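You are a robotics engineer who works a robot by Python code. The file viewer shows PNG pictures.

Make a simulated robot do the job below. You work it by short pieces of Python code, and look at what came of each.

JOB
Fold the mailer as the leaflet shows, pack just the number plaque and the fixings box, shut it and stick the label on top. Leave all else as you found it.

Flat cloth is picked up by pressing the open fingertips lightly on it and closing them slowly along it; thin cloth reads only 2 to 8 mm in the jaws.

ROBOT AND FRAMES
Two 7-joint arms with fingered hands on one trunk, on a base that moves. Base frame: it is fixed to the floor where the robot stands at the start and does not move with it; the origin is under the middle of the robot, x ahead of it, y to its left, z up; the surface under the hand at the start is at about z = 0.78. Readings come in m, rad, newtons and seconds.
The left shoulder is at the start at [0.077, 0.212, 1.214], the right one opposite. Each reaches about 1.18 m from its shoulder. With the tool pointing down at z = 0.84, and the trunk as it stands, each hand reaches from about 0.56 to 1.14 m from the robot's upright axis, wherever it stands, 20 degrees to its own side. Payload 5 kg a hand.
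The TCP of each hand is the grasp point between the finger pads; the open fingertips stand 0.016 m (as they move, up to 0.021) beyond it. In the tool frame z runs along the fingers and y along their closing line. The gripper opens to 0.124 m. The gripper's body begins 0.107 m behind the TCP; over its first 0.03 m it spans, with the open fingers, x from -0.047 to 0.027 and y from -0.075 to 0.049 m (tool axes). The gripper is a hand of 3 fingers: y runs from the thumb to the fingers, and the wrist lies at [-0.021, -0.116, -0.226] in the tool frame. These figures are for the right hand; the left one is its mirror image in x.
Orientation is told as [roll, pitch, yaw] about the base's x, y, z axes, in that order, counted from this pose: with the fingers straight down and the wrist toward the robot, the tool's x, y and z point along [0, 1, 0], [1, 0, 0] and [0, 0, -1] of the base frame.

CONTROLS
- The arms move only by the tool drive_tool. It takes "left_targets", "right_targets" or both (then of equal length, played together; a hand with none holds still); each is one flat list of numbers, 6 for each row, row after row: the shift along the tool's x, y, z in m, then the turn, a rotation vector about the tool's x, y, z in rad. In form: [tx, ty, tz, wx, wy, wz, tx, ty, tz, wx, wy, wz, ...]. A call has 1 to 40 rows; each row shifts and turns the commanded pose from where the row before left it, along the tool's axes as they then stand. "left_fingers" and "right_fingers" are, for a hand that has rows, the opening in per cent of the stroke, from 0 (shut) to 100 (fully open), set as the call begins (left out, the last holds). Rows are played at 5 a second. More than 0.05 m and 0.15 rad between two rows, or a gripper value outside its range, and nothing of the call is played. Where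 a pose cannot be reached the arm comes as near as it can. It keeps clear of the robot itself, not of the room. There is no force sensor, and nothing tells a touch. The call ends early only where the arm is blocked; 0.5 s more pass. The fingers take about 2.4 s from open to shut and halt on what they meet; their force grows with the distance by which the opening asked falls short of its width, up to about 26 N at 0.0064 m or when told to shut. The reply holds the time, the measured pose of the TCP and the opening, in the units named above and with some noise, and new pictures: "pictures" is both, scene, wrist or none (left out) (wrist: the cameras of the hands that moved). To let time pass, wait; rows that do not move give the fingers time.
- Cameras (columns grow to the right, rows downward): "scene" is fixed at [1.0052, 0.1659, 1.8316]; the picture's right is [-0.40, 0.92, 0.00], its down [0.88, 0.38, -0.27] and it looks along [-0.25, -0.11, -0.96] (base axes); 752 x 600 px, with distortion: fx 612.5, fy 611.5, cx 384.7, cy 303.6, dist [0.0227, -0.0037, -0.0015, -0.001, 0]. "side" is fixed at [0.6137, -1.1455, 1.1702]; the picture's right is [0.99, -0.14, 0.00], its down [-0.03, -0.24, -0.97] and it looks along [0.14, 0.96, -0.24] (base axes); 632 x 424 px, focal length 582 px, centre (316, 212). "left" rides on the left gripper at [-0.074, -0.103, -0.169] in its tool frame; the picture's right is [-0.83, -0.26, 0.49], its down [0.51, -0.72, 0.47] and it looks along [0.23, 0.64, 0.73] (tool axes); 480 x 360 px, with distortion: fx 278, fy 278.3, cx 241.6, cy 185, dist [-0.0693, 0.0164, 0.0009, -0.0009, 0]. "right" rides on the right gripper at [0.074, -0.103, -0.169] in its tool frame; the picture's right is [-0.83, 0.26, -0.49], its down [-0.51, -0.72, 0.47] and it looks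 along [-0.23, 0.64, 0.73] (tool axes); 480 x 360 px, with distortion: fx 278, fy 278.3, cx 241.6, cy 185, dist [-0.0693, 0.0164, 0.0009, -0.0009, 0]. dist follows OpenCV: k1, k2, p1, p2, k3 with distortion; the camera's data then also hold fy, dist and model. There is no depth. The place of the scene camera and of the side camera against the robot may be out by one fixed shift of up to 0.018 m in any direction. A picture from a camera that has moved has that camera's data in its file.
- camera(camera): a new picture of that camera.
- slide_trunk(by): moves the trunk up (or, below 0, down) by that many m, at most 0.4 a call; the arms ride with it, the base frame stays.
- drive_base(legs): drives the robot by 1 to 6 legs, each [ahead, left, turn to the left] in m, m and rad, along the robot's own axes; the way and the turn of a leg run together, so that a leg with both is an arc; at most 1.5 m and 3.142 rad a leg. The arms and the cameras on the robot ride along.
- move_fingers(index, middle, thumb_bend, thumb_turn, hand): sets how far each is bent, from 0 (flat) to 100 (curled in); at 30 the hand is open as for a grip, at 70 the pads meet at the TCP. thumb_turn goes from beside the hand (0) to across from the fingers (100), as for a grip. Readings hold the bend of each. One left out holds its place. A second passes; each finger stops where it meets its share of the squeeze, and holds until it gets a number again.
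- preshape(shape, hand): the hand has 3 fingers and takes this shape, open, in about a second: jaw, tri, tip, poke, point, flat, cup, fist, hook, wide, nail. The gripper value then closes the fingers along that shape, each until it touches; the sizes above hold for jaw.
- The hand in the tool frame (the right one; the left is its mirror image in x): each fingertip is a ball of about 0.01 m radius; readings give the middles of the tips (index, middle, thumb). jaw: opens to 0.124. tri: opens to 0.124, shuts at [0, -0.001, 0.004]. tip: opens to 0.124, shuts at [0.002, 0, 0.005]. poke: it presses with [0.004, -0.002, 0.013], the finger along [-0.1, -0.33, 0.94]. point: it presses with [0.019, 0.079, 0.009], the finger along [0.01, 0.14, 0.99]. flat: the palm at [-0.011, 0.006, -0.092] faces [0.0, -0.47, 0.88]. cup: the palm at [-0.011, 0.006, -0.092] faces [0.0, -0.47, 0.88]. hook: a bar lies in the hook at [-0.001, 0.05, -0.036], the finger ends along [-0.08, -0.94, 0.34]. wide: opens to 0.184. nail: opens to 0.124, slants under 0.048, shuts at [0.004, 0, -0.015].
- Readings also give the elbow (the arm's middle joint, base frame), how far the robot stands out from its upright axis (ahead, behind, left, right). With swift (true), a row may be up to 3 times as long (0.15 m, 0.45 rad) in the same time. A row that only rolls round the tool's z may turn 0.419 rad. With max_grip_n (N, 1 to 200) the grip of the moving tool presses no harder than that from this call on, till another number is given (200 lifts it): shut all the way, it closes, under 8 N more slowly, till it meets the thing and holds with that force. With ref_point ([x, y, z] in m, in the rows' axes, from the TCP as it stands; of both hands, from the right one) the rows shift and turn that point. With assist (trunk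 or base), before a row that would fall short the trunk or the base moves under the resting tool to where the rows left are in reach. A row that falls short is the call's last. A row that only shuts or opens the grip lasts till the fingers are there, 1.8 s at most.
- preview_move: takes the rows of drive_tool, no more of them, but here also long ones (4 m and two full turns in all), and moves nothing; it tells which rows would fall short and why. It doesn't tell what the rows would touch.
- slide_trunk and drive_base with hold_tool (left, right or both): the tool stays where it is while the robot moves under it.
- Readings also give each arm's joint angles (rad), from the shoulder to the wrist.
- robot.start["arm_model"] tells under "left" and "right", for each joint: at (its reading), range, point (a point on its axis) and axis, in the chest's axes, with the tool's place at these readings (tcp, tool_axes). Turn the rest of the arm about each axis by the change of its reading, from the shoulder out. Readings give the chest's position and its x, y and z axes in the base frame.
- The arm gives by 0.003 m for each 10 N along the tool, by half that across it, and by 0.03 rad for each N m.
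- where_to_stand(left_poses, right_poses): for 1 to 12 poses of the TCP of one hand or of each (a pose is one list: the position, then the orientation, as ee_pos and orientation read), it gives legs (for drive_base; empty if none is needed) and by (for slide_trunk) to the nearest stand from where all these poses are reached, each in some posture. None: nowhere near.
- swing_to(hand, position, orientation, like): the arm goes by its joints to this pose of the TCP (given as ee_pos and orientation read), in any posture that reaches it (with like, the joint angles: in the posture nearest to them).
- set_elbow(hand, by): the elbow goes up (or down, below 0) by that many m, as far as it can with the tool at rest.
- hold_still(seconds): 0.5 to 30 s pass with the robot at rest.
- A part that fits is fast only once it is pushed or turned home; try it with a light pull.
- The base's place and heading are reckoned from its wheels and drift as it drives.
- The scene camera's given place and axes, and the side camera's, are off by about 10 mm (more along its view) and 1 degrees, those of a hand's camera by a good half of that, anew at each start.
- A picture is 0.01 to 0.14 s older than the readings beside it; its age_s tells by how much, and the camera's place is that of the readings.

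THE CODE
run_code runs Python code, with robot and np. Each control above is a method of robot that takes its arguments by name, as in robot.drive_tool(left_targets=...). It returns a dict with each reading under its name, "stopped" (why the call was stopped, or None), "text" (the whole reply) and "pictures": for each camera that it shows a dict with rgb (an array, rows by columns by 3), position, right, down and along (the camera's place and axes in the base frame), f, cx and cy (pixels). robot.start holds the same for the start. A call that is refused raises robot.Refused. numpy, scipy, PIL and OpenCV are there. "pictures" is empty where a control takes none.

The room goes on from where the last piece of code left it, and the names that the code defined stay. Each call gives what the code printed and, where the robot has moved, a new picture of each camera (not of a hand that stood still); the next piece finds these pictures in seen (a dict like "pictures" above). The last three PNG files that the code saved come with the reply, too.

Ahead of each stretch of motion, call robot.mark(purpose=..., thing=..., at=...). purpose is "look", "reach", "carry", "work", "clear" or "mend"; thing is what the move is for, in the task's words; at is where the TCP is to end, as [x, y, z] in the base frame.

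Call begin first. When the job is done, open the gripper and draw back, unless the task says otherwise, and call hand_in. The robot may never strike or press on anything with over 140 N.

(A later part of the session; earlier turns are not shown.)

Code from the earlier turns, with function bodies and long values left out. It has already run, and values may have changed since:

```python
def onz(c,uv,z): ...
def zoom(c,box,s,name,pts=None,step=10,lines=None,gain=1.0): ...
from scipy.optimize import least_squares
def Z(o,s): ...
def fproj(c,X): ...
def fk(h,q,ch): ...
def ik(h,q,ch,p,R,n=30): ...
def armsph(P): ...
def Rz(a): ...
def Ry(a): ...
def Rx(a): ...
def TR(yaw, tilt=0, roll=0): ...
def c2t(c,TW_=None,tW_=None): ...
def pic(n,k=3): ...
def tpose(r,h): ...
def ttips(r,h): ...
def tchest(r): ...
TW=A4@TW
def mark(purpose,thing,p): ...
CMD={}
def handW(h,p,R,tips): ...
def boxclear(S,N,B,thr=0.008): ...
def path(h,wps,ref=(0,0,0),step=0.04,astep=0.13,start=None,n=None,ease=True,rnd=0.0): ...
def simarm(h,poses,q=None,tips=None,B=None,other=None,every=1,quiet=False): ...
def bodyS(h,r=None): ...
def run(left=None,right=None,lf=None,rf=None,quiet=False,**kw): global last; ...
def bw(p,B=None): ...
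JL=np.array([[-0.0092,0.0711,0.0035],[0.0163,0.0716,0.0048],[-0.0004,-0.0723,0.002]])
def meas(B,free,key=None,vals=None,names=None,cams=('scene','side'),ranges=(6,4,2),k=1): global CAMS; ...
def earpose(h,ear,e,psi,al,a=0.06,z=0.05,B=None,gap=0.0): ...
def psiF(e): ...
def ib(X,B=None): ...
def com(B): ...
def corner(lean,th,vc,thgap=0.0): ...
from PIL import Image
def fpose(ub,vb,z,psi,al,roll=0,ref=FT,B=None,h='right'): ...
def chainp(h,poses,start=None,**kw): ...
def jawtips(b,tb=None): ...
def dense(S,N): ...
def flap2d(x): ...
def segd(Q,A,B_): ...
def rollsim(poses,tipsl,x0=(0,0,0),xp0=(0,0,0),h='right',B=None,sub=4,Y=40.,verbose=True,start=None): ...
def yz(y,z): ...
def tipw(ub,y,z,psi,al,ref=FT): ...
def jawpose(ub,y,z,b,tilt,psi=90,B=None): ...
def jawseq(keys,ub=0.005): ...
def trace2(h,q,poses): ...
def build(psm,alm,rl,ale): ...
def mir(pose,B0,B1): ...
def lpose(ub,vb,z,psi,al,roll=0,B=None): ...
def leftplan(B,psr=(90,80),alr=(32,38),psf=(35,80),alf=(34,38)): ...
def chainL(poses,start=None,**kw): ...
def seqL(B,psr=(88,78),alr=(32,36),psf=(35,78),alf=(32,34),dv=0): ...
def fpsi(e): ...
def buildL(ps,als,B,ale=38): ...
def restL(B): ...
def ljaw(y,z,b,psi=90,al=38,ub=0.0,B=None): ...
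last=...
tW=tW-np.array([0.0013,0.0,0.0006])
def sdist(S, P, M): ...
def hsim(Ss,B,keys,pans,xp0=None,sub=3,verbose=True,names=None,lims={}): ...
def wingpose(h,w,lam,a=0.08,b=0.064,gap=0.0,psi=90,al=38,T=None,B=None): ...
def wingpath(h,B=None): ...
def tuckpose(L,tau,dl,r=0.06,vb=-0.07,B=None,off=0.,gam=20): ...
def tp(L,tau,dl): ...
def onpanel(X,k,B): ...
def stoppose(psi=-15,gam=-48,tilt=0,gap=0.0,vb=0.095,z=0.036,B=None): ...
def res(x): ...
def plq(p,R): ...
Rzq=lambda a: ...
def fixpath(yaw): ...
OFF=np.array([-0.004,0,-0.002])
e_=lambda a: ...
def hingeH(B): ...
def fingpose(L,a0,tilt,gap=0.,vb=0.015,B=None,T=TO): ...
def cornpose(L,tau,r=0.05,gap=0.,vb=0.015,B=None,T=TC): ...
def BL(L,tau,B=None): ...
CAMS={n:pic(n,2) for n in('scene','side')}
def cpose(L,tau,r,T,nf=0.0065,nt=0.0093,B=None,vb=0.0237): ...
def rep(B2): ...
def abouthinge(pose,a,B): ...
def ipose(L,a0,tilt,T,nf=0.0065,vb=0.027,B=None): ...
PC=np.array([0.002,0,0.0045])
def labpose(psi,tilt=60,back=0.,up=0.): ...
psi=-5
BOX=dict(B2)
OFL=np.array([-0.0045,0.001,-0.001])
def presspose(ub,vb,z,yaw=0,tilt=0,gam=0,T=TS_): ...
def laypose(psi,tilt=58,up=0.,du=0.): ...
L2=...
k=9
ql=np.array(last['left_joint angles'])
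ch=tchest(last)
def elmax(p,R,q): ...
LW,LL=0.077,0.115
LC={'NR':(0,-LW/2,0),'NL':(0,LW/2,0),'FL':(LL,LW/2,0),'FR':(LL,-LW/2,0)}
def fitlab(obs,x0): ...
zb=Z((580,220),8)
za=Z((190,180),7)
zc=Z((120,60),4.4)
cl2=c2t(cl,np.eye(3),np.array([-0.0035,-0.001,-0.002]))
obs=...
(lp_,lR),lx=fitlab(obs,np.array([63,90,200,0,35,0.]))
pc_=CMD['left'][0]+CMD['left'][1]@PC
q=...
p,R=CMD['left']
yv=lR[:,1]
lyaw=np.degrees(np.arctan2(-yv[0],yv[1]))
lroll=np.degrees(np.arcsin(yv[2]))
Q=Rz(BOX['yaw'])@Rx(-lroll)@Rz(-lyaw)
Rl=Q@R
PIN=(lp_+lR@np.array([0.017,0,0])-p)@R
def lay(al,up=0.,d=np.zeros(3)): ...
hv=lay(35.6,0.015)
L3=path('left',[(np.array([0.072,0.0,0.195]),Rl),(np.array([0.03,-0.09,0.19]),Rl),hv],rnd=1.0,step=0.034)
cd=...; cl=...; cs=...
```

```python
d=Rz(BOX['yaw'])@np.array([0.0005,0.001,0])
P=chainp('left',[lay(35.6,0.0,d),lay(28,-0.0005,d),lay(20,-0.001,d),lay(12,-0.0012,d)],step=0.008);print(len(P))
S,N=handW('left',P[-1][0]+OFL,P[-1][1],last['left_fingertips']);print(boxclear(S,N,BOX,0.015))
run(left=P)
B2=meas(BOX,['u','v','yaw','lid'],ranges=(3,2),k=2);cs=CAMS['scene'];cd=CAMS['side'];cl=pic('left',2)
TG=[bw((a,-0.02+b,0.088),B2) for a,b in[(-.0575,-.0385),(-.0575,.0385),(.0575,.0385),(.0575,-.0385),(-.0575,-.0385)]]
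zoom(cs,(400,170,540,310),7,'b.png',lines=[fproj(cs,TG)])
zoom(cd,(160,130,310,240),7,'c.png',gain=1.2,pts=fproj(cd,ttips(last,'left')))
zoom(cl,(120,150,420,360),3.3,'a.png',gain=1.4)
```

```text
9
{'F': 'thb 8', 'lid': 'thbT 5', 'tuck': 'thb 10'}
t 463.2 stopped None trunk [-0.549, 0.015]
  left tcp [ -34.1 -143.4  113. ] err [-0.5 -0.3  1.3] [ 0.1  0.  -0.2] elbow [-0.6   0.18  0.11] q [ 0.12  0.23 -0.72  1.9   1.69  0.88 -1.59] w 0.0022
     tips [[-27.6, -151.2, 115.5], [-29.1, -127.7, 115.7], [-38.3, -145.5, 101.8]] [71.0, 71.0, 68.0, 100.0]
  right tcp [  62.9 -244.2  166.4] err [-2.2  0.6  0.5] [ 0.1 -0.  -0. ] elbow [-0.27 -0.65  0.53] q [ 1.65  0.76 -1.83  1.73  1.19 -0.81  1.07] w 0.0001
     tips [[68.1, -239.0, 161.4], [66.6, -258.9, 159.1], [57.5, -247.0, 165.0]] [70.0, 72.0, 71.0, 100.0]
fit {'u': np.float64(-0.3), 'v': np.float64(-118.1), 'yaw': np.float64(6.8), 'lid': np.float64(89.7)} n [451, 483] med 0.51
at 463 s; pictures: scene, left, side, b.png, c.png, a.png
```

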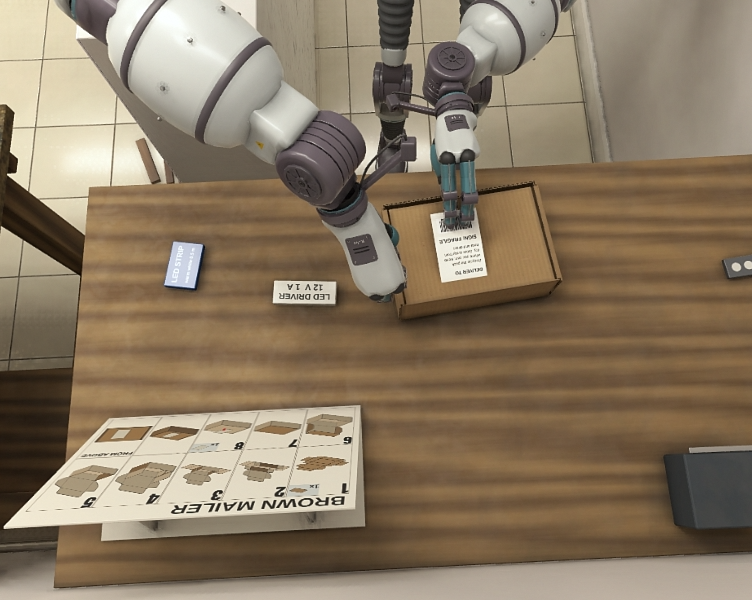

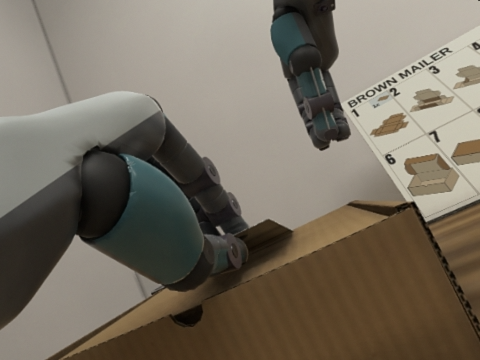

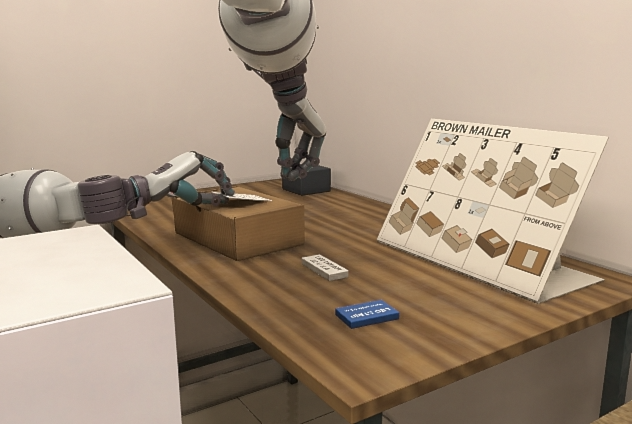

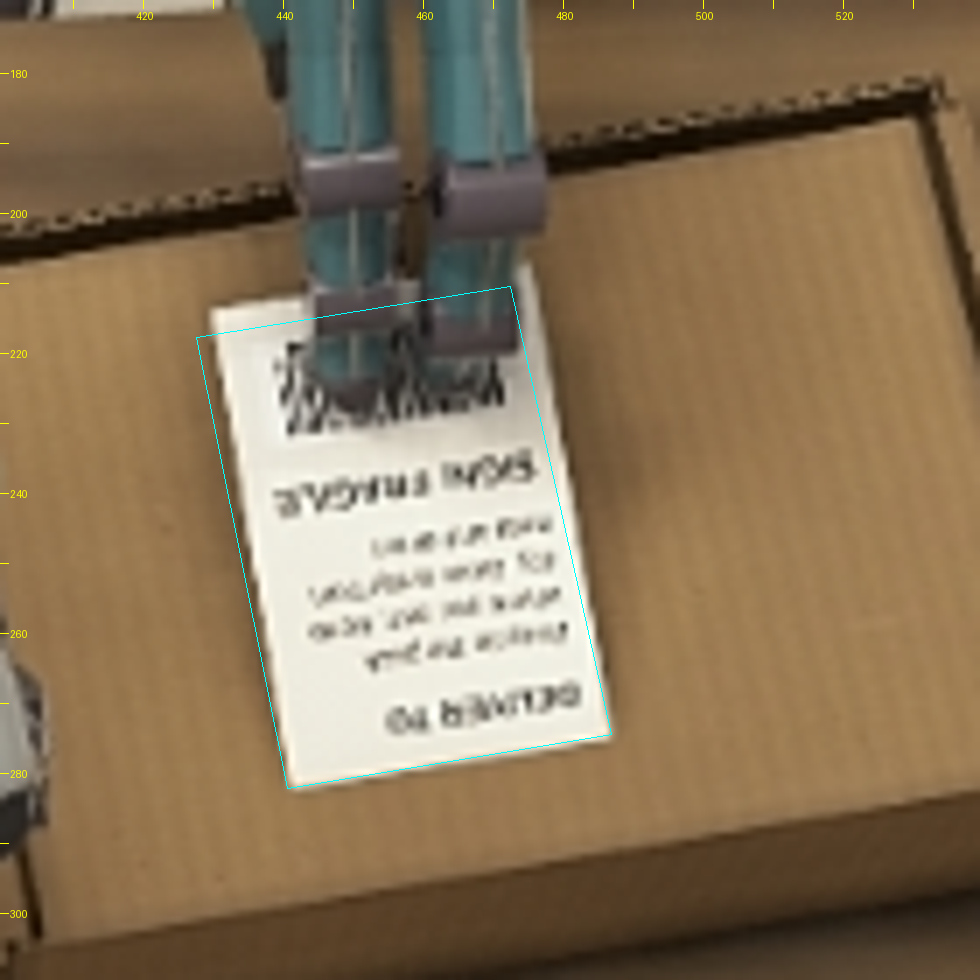

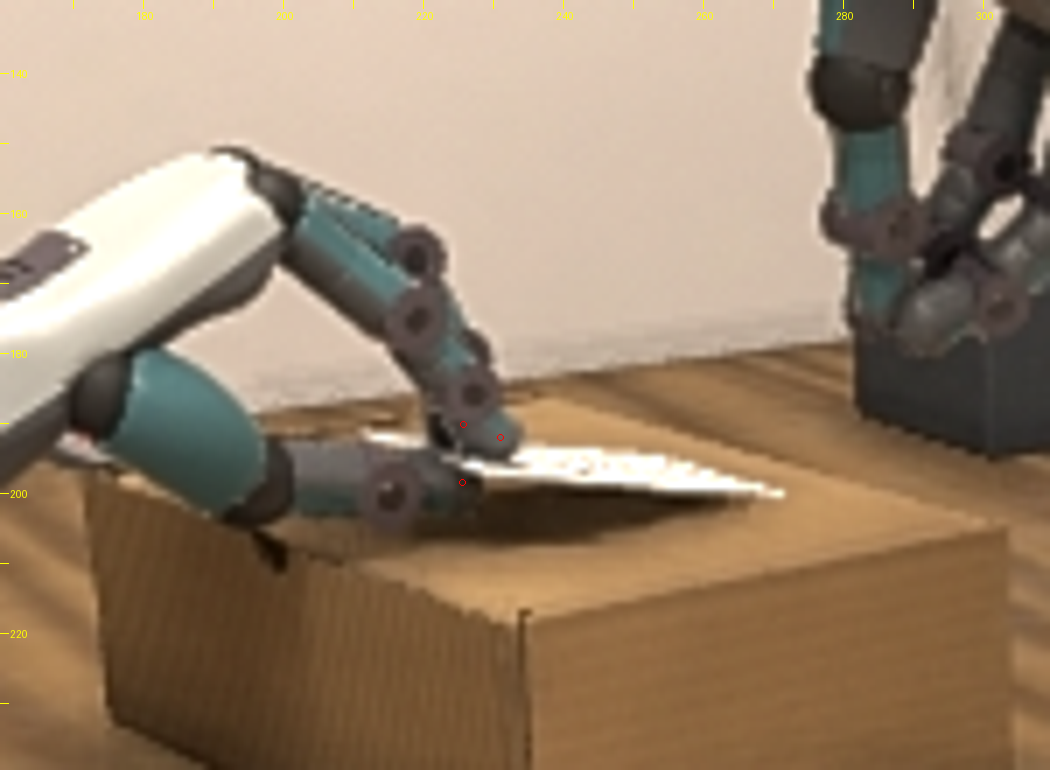

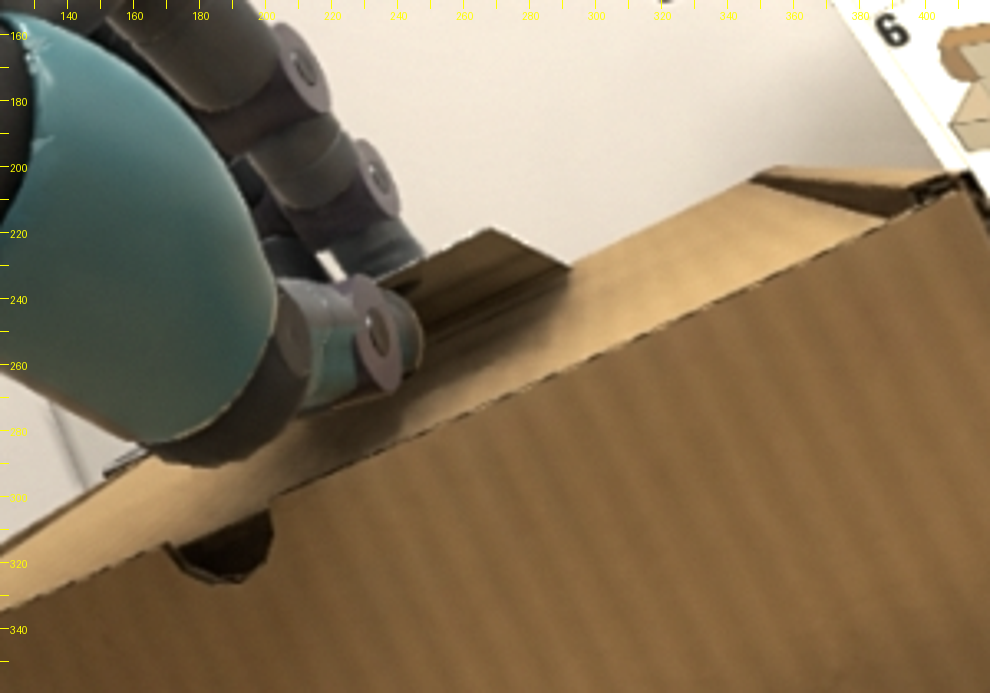

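```python
BOX=dict(B2)
TSr=np.array(last['right_fingertips'])
def presspose(ub,vb,z,yaw=0,tilt=0,gam=0,T=None):
    T=TSr if T is None else T
    R=Rz(BOX['yaw'])@TR(yaw,tilt)@Ry(gam);W=T@R.T;c=(W[0]+W[1])/2;c[2]=W[:,2].min()
    return bw((ub,vb,z))-c-OFF,R
pp=presspose(0.042,-0.016,0.0955,0,-12,15)
Pr=path('right',[(pp[0]+[0,-0.01,0.03],pp[1]),(pp[0]+[0,0,0.008],pp[1])],step=0.028,rnd=0.5)
Pr+=path('right',[pp],step=0.004,start=Pr[-1])
simarm('right',Pr,other=bodyS('left'),B=BOX,every=2)
mark('work','label',pp[0])
run(right=Pr)
cd=pic('side',1);zoom(cd,(160,130,310,240),7,'a.png',gain=1.2,pts=fproj(cd,ttips(last,'right')))
p,R=CMD['left'];Rb=Rz(BOX['yaw'])
Pl=[(p+[0,0,0.001],R),(p+[0,0,0.002],R),(p+[0,0,0.0025],R)]
Pl+=path('left',[(p+Rb@np.array([-0.03,0,0.004]),R),(p+Rb@np.array([-0.055,0.012,0.025]),R)],step=0.009,start=Pl[-1])
mark('clear','label',Pl[-1][0])
run(left=Pl,lf=10)
cs=pic('scene',1);cd=pic('side',2);cl=pic('left',2)
zoom(cs,(400,170,540,310),7,'b.png',lines=[fproj(cs,TG)])
zoom(cd,(160,130,310,240),7,'c.png',gain=1.2,pts=fproj(cd,ttips(last,'left')))
```

```text
0 e0 el[-0.26 -0.64  0.53] lim0.74 arm 287 lf3 hand 147 table other 106 {}
 2 e0 el[-0.25 -0.62  0.52] lim0.74 arm 290 driver hand 135 table other 71 {}
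 4 e0 el[-0.23 -0.59  0.51] lim0.74 arm 281 table hand 122 table other 49 {}
 6 e0 el[-0.22 -0.57  0.5 ] lim0.73 arm 256 table hand 97 table other 41 {'lid': 'midT 8'}
 8 e0 el[-0.22 -0.57  0.49] lim0.73 arm 248 table hand 89 table other 40 {'lid': 'midT -0'}
t 465.3 stopped None trunk [-0.549, 0.015]
  left tcp [ -34.1 -142.9  111.7] err [-0.5  0.3  0. ] [ 0.1  0.  -0.2] elbow [-0.6   0.18  0.11] q [ 0.11  0.23 -0.72  1.9   1.69  0.88 -1.59] w 0.0022
     tips [[-27.5, -150.7, 114.2], [-29.0, -127.2, 114.4], [-38.2, -145.0, 100.5]] [71.0, 71.0, 68.0, 100.0]
  right tcp [  41.2 -124.   108.9] err [-1.7  0.3  4.1] [ 0.  -0.  -0.1] elbow [-0.22 -0.57  0.49] q [ 1.56  0.56 -1.84  1.7   0.99 -0.84  1.33] w 0.0001
     tips [[46.4, -118.8, 103.9], [43.3, -137.9, 103.6], [36.4, -126.4, 107.5]] [70.0, 72.0, 71.0, 100.0]
t 469.0 stopped None trunk [-0.549, 0.015]
  left tcp [ -90.2 -137.7  137.9] err [-0.6  0.   1.2] [-0.   0.2 -0.2] elbow [-0.64  0.2   0.12] q [ 0.02  0.26 -0.74  2.04  1.68  0.91 -1.65] w 0.0129
     tips [[-77.6, -145.3, 148.8], [-78.4, -120.1, 147.5], [-97.2, -139.0, 122.2]] [66.0, 66.0, 65.0, 100.0]
  right tcp [  40.8 -124.4  105.6] err [-2.1 -0.   0.8] [ 0.1 -0.  -0.1] elbow [-0.22 -0.57  0.49] q [ 1.56  0.56 -1.84  1.7   0.99 -0.84  1.33] w 0.0001
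     tips [[46.1, -119.1, 100.6], [43.6, -139.0, 99.1], [36.1, -127.6, 103.4]] [70.0, 72.0, 71.0, 100.0]
at 469 s; pictures: scene, right, left, side, a.png, b.png, c.png
```

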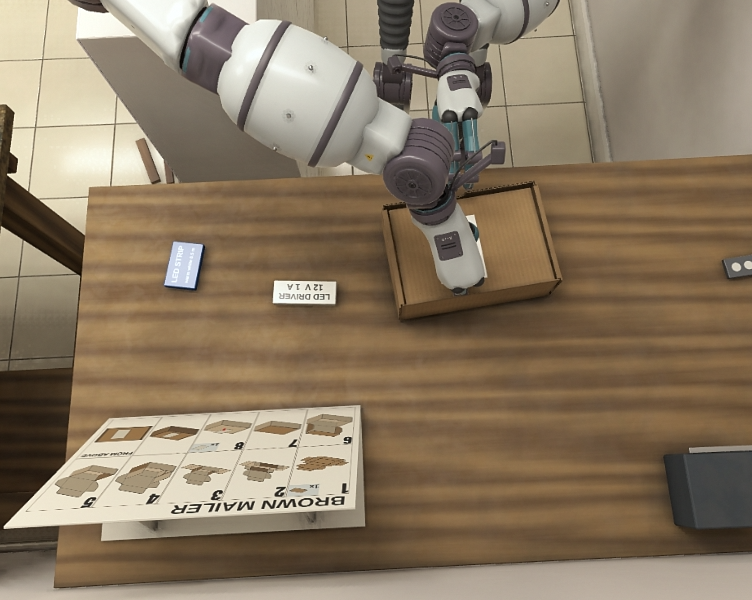

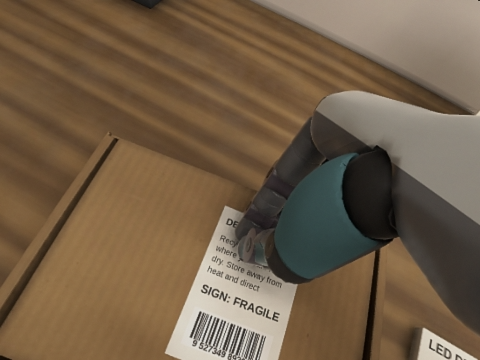

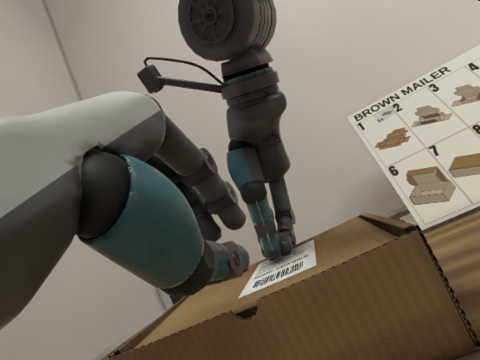

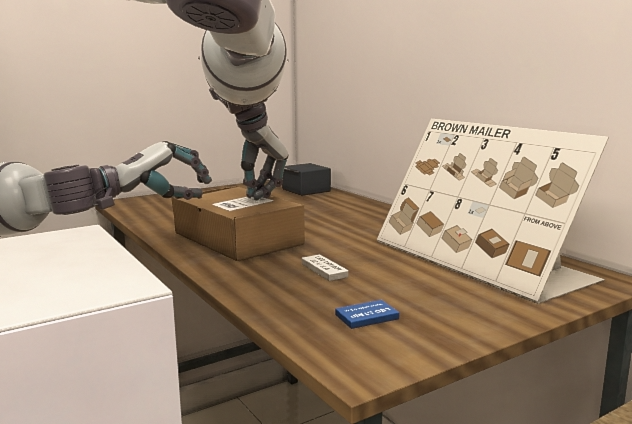

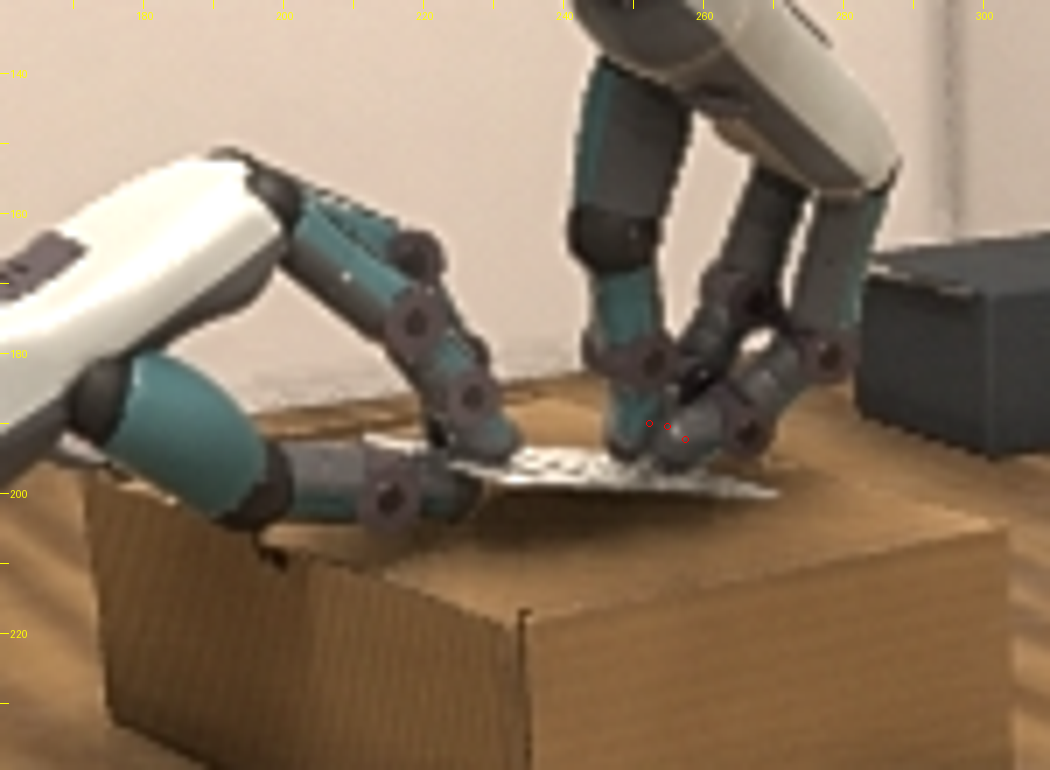

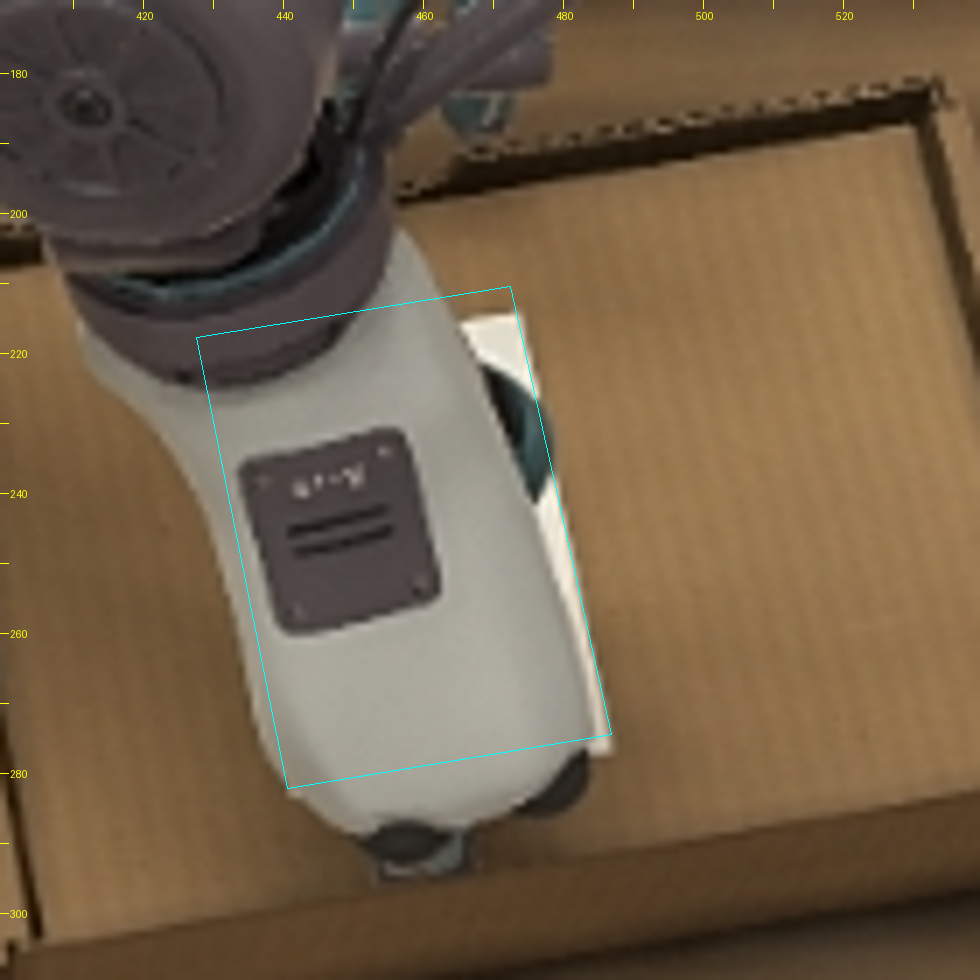

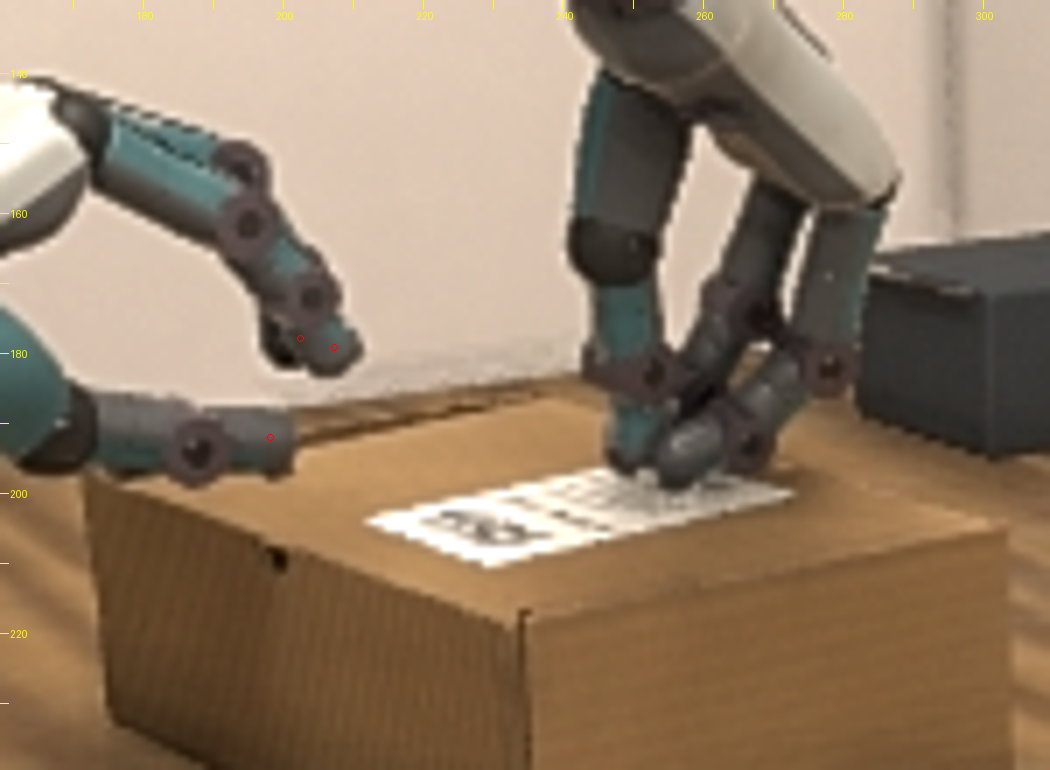

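```python
zb=Z((400,170),7)
print(np.round(ib(onz(cs,[zb(521,313),zb(611,751)],0.0865))*1000,1),np.round(ib(onz(cs,[zb(611,751)],0.0878))*1000,1))
B2=meas(BOX,['u','v','yaw','B','lid'],ranges=(3,2),k=2)
p,R=CMD['left'];ql=np.array(last['left_joint angles']);ch=tchest(last)
Pl=path('left',[(p+[-0.005,0.04,0.04],R),(np.array([-0.075,0.0,0.215]),R)],step=0.025,rnd=0.6)
q=ql
for i,(a,b) in enumerate(Pl):
    m,e,q=elmax(a,b,q);print(i,np.round(a,3),'max v %.3f'%m,np.round(e,2),np.round(q,2))
SLs=np.r_[handW('left',*Pl[-1],JL)[0],armsph(fk('left',q,ch)[2])]
simarm('right',[presspose(u,-0.016,0.092,0,-12,15) for u in(0.042,0.005,-0.035)],other=SLs)
```

```text
[[-51.   19.9  86.5]
 [ 61.   17.9  86.5]] [[61.3 17.6 87.8]]
fit {'u': np.float64(-0.4), 'v': np.float64(-118.0), 'yaw': np.float64(6.8), 'B': np.float64(90.7), 'lid': np.float64(90.1)} n [526, 420] med 0.55
0 [-0.091 -0.13   0.145] max v 0.316 [-0.64  0.21  0.12] [ 0.02  0.27 -0.73  2.06  1.69  0.91 -1.67]
1 [-0.093 -0.113  0.161] max v 0.333 [-0.64  0.22  0.12] [ 0.01  0.3  -0.71  2.11  1.73  0.9  -1.7 ]
2 [-0.093 -0.095  0.176] max v 0.351 [-0.65  0.23  0.13] [-0.    0.33 -0.69  2.16  1.78  0.9  -1.73]
3 [-0.09  -0.075  0.186] max v 0.371 [-0.64  0.25  0.13] [-0.01  0.36 -0.66  2.2   1.82  0.89 -1.75]
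4 [-0.086 -0.053  0.194] max v 0.391 [-0.64  0.27  0.14] [-0.01  0.4  -0.63  2.22  1.86  0.88 -1.75]
5 [-0.081 -0.032  0.202] max v 0.410 [-0.64  0.28  0.14] [-0.02  0.44 -0.59  2.25  1.91  0.88 -1.76]
6 [-0.077 -0.011  0.211] max v 0.429 [-0.64  0.3   0.15] [-0.02  0.48 -0.56  2.27  1.95  0.87 -1.76]
7 [-0.075  0.     0.215] max v 0.438 [-0.64  0.31  0.16] [-0.02  0.5  -0.54  2.28  1.98  0.87 -1.76]
 0 e0 el[-0.22 -0.57  0.49] lim0.73 arm 245 table hand 87 table other 75
 1 e0 el[-0.23 -0.59  0.49] lim0.72 arm 245 table hand 87 table other 73
 2 e0 el[-0.24 -0.61  0.48] lim0.61 arm 245 table hand 87 table other 74
at 469 s; pictures: none, as the robot has not moved
```

```python
BOX=dict(B2)
p,R=CMD['left']
Pl=path('left',[(p+[-0.005,0.035,0.04],R),(np.array([-0.088,-0.06,0.20]),R)],step=0.025,rnd=0.6)
p,R=CMD['right'];Rb=Rz(BOX['yaw'])
Pr=path('right',[(p+Rb@np.array([-0.0052,0,-0.0005]),R)],n=len(Pl))
mark('work','label',Pr[-1][0])
run(left=Pl,right=Pr,lf=45)
B2=meas(BOX,['u','v','yaw','lid'],ranges=(4,3,2),k=2);cs=CAMS['scene'];cd=CAMS['side']
TG=[bw((a,-0.02+b,0.0872+a*0.014),B2) for a,b in[(-.0575,-.0385),(-.0575,.0385),(.0575,.0385),(.0575,-.0385),(-.0575,-.0385)]]
zoom(cs,(400,170,540,310),7,'b.png',lines=[fproj(cs,TG)])
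zoom(cd,(160,130,310,240),7,'c.png',gain=1.2,lines=[fproj(cd,TG)])
```

```text
t 470.6 stopped None trunk [-0.549, 0.015]
  left tcp [-88.5 -59.  200.9] err [-0.5  1.   0.9] [ 0.   0.2 -0.2] elbow [-0.64  0.26  0.14] q [-0.01  0.39 -0.63  2.24  1.88  0.89 -1.79] w 0.0542
     tips [[-64.6, -64.8, 230.3], [-65.4, -40.3, 229.4], [-106.1, -62.3, 167.6]] [53.0, 52.0, 54.0, 100.0]
  right tcp [  36.7 -125.1  103.2] err [-1.  -0.1 -1.1] [ 0.  -0.  -0.1] elbow [-0.22 -0.58  0.49] q [ 1.55  0.56 -1.84  1.72  0.98 -0.84  1.34] w 0.0001
     tips [[41.9, -119.8, 98.2], [39.6, -139.7, 96.8], [32.0, -128.3, 101.0]] [70.0, 72.0, 71.0, 100.0]
fit {'u': np.float64(-0.6), 'v': np.float64(-118.1), 'yaw': np.float64(6.9), 'lid': np.float64(90.7)} n [533, 562] med 0.5
at 471 s; pictures: scene, right, left, side, b.png, c.png
```

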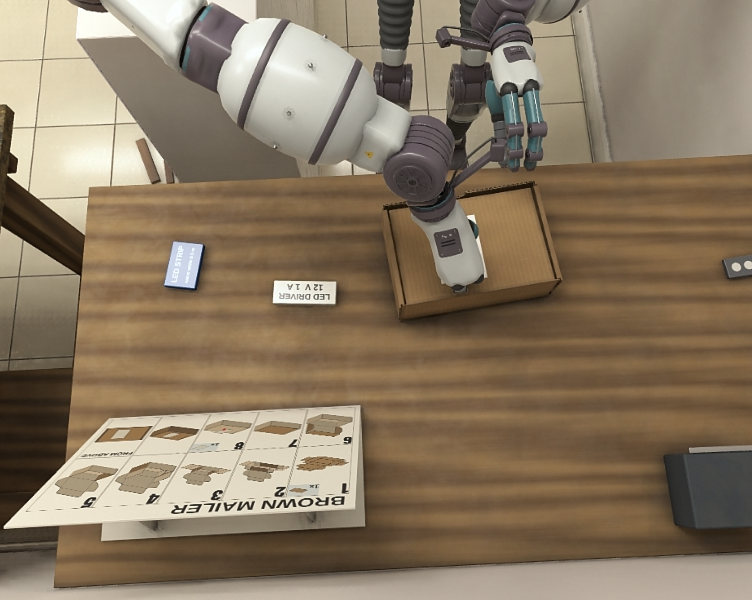

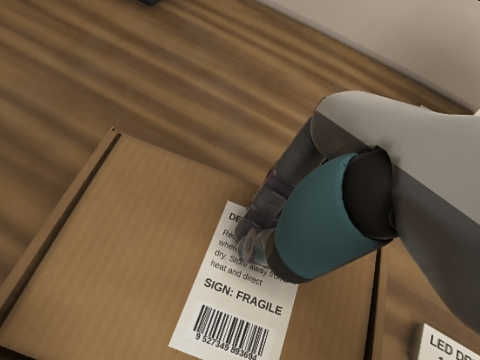

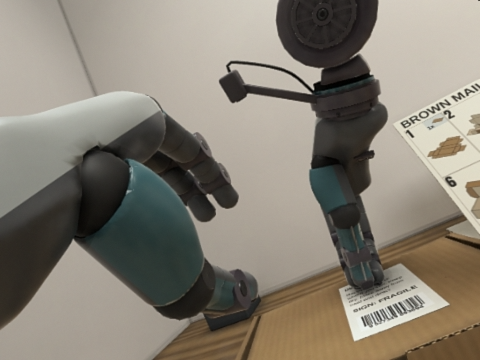

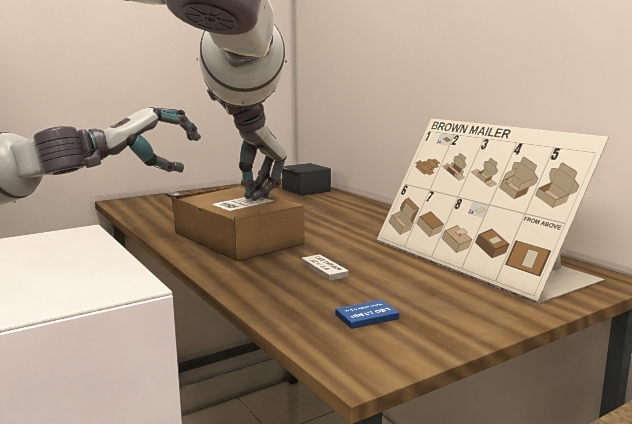

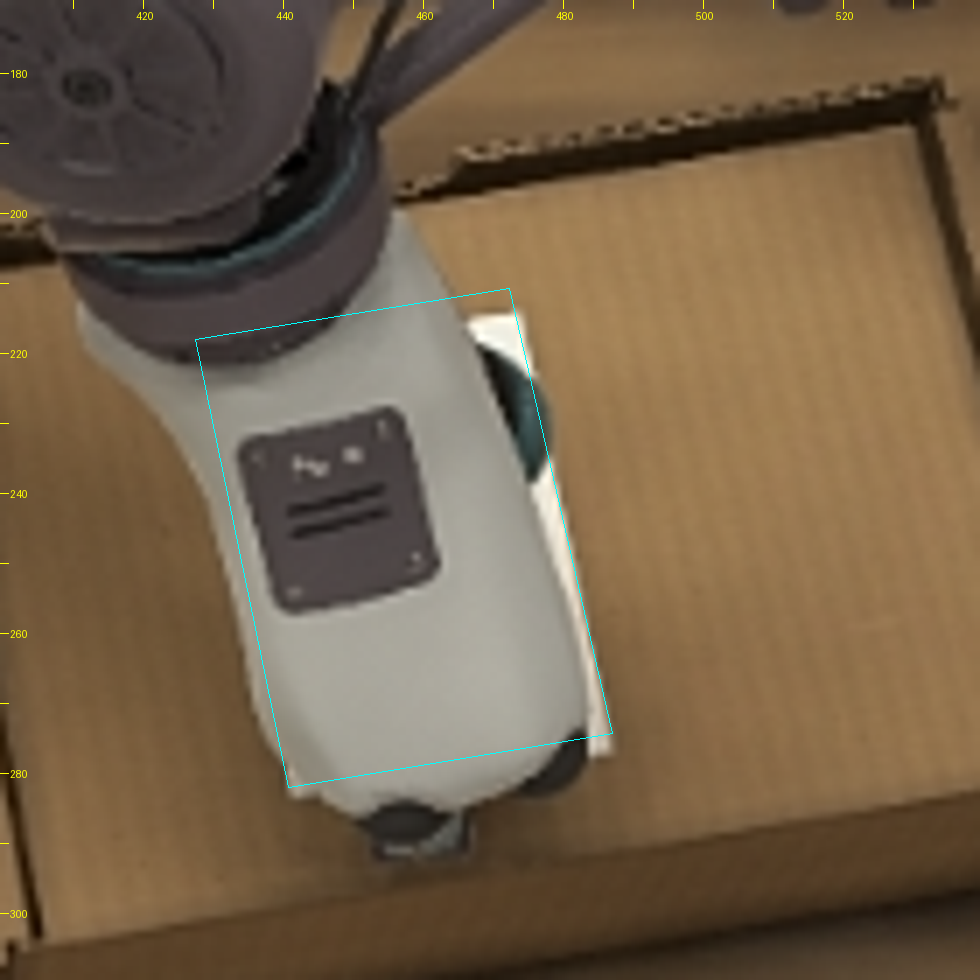

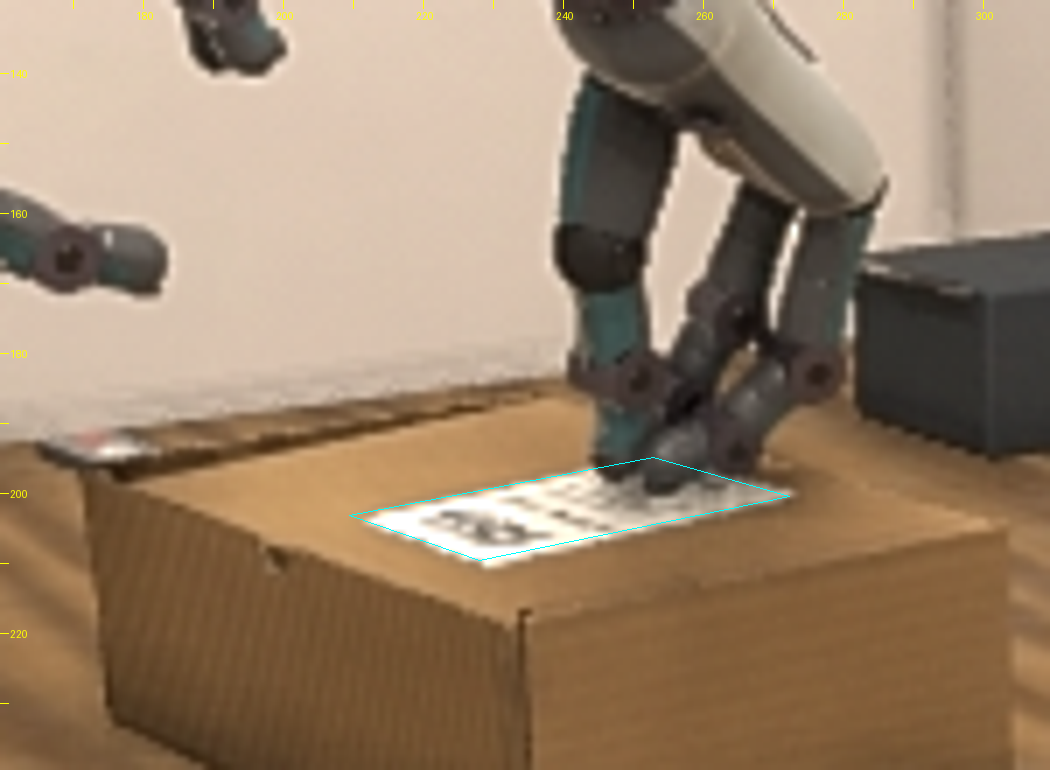

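```python
BOX=dict(B2)
pz=lambda u,z:presspose(u,-0.018,z,0,-10,12)
def dab(u,z,first=False):
    P=[] if first else [pz(u+0.022,0.101),pz(u+0.006,0.101),pz(u,0.096)]
    return P+[pz(u,(0.095+z)/2),pz(u,z),pz(u,z),pz(u,z)]
for i,(u,z) in enumerate([(0.038,0.0895),(0.004,0.0875),(-0.032,0.086)]):
    P=dab(u,z,i==0)
    if i: P=[pz(up_,0.097)]+P
    run(right=P,quiet=True);up_=u
    p,R=tpose(last,'right');print(u,np.round((p-CMD['right'][0])*1000,1),last['right_bend'],np.round(ttips(last,'right')[:,2]*1000,1))
B2=meas(BOX,['u','v','yaw','lid'],ranges=(4,3,2),k=1);cs=CAMS['scene'];cd=CAMS['side']
zoom(cd,(160,130,310,240),7,'c.png',gain=1.2)
```

```text
0.038 [-1.9  0.5  5.8] [71.0, 72.0, 71.0, 100.0] [ 99.6  98.5 101.8]
0.004 [ 0.2 -1.1  5.3] [71.0, 72.0, 71.0, 100.0] [97.1 96.  99.3]
-0.032 [0.4 0.3 6. ] [70.0, 72.0, 71.0, 100.0] [95.5 95.2 98.5]
fit {'u': np.float64(-0.6), 'v': np.float64(-117.8), 'yaw': np.float64(6.9), 'lid': np.float64(90.6)} n [593, 558] med 0.49
at 475 s; pictures: scene, right, side, c.png
```

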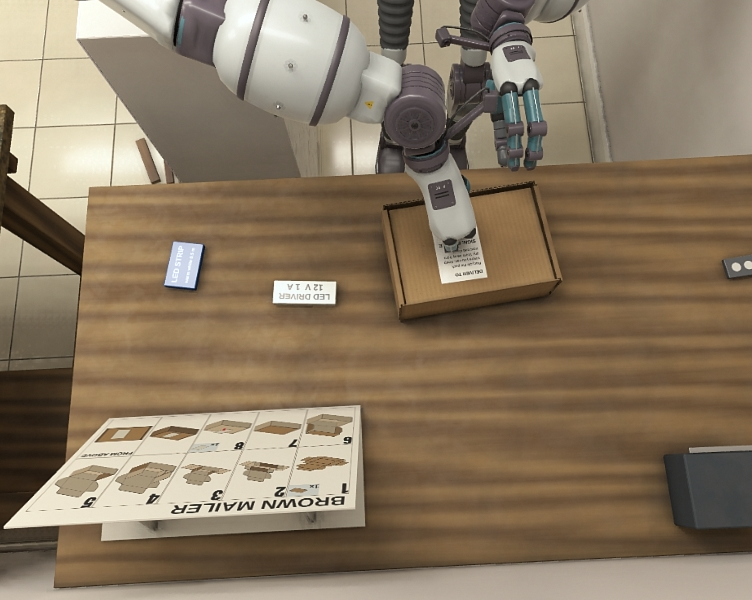

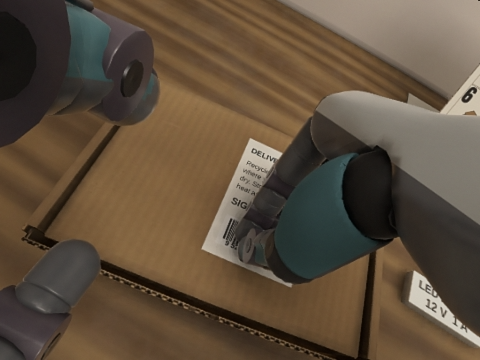

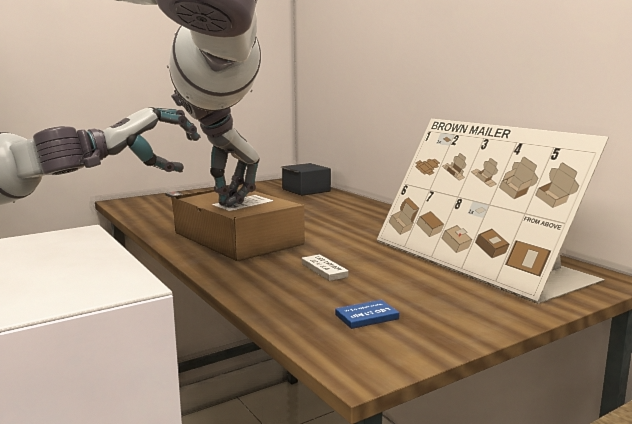

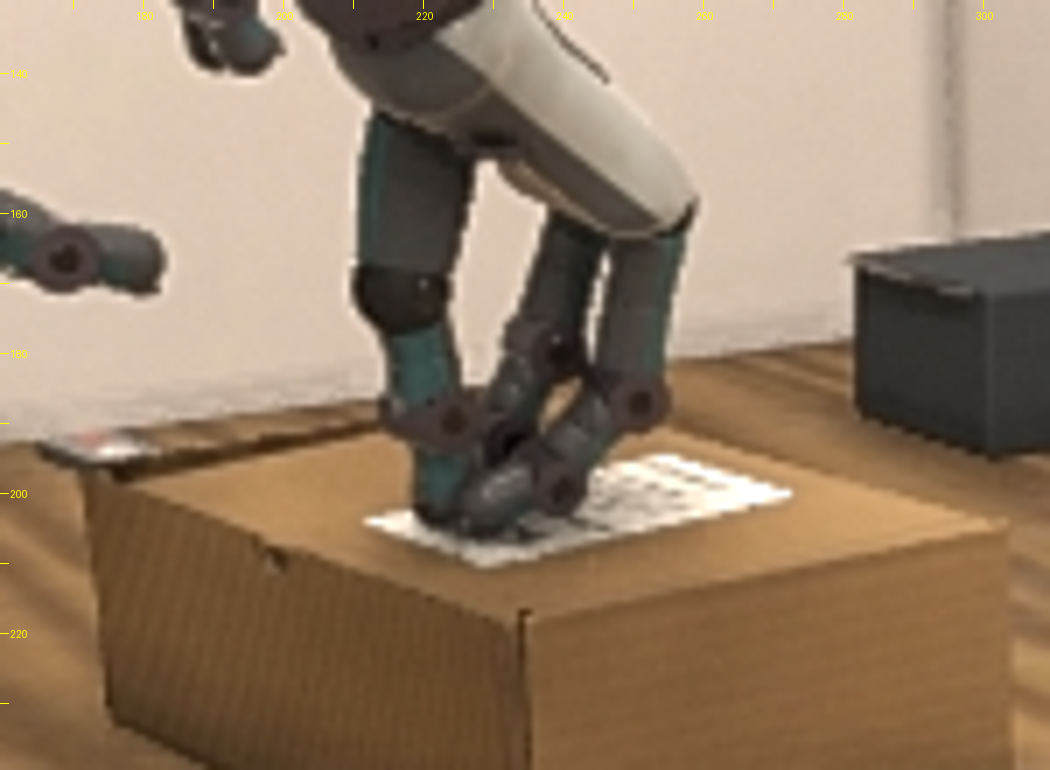

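```python
c0=pic('scene',3);cr0=pic('right',1)
run(right=[pz(-0.032,0.0885),pz(-0.032,0.0895),pz(-0.035,0.0895),pz(-0.038,0.0895)])
c1=pic('scene',3)
a=np.concatenate([c['rgb'][190:310,425:565] for c in(c0,c1)],1)
Image.fromarray(a).resize((280*4,120*4),Image.BICUBIC).save('a.png')
df=np.clip(128+3*(c1['rgb'].astype(int)-c0['rgb'].astype(int)),0,255).astype(np.uint8)[160:340,370:580]
Image.fromarray(df).resize((210*5,180*5),Image.BICUBIC).save('b.png')
```

```text
t 476.1 stopped None trunk [-0.549, 0.015]
  left tcp [-89.  -59.8 201.8] err [-1.   0.2  1.8] [-0.   0.3 -0.1] elbow [-0.64  0.26  0.13] q [-0.01  0.38 -0.63  2.24  1.88  0.89 -1.79] w 0.0542
     tips [[-65.0, -65.5, 231.2], [-65.9, -41.0, 230.3], [-106.6, -63.2, 168.5]] [53.0, 52.0, 54.0, 100.0]
  right tcp [ -36.2 -135.5   99.3] err [0.7 0.1 1.4] [ 0.1 -0.4 -0. ] elbow [-0.24 -0.61  0.49] q [ 1.53  0.64 -1.87  1.93  0.77 -0.95  1.51] w 0.0001
     tips [[-31.7, -130.1, 94.4], [-32.9, -150.2, 94.1], [-42.1, -138.4, 97.5]] [70.0, 72.0, 71.0, 100.0]
at 476 s; pictures: scene, right, side, a.png, b.png
```

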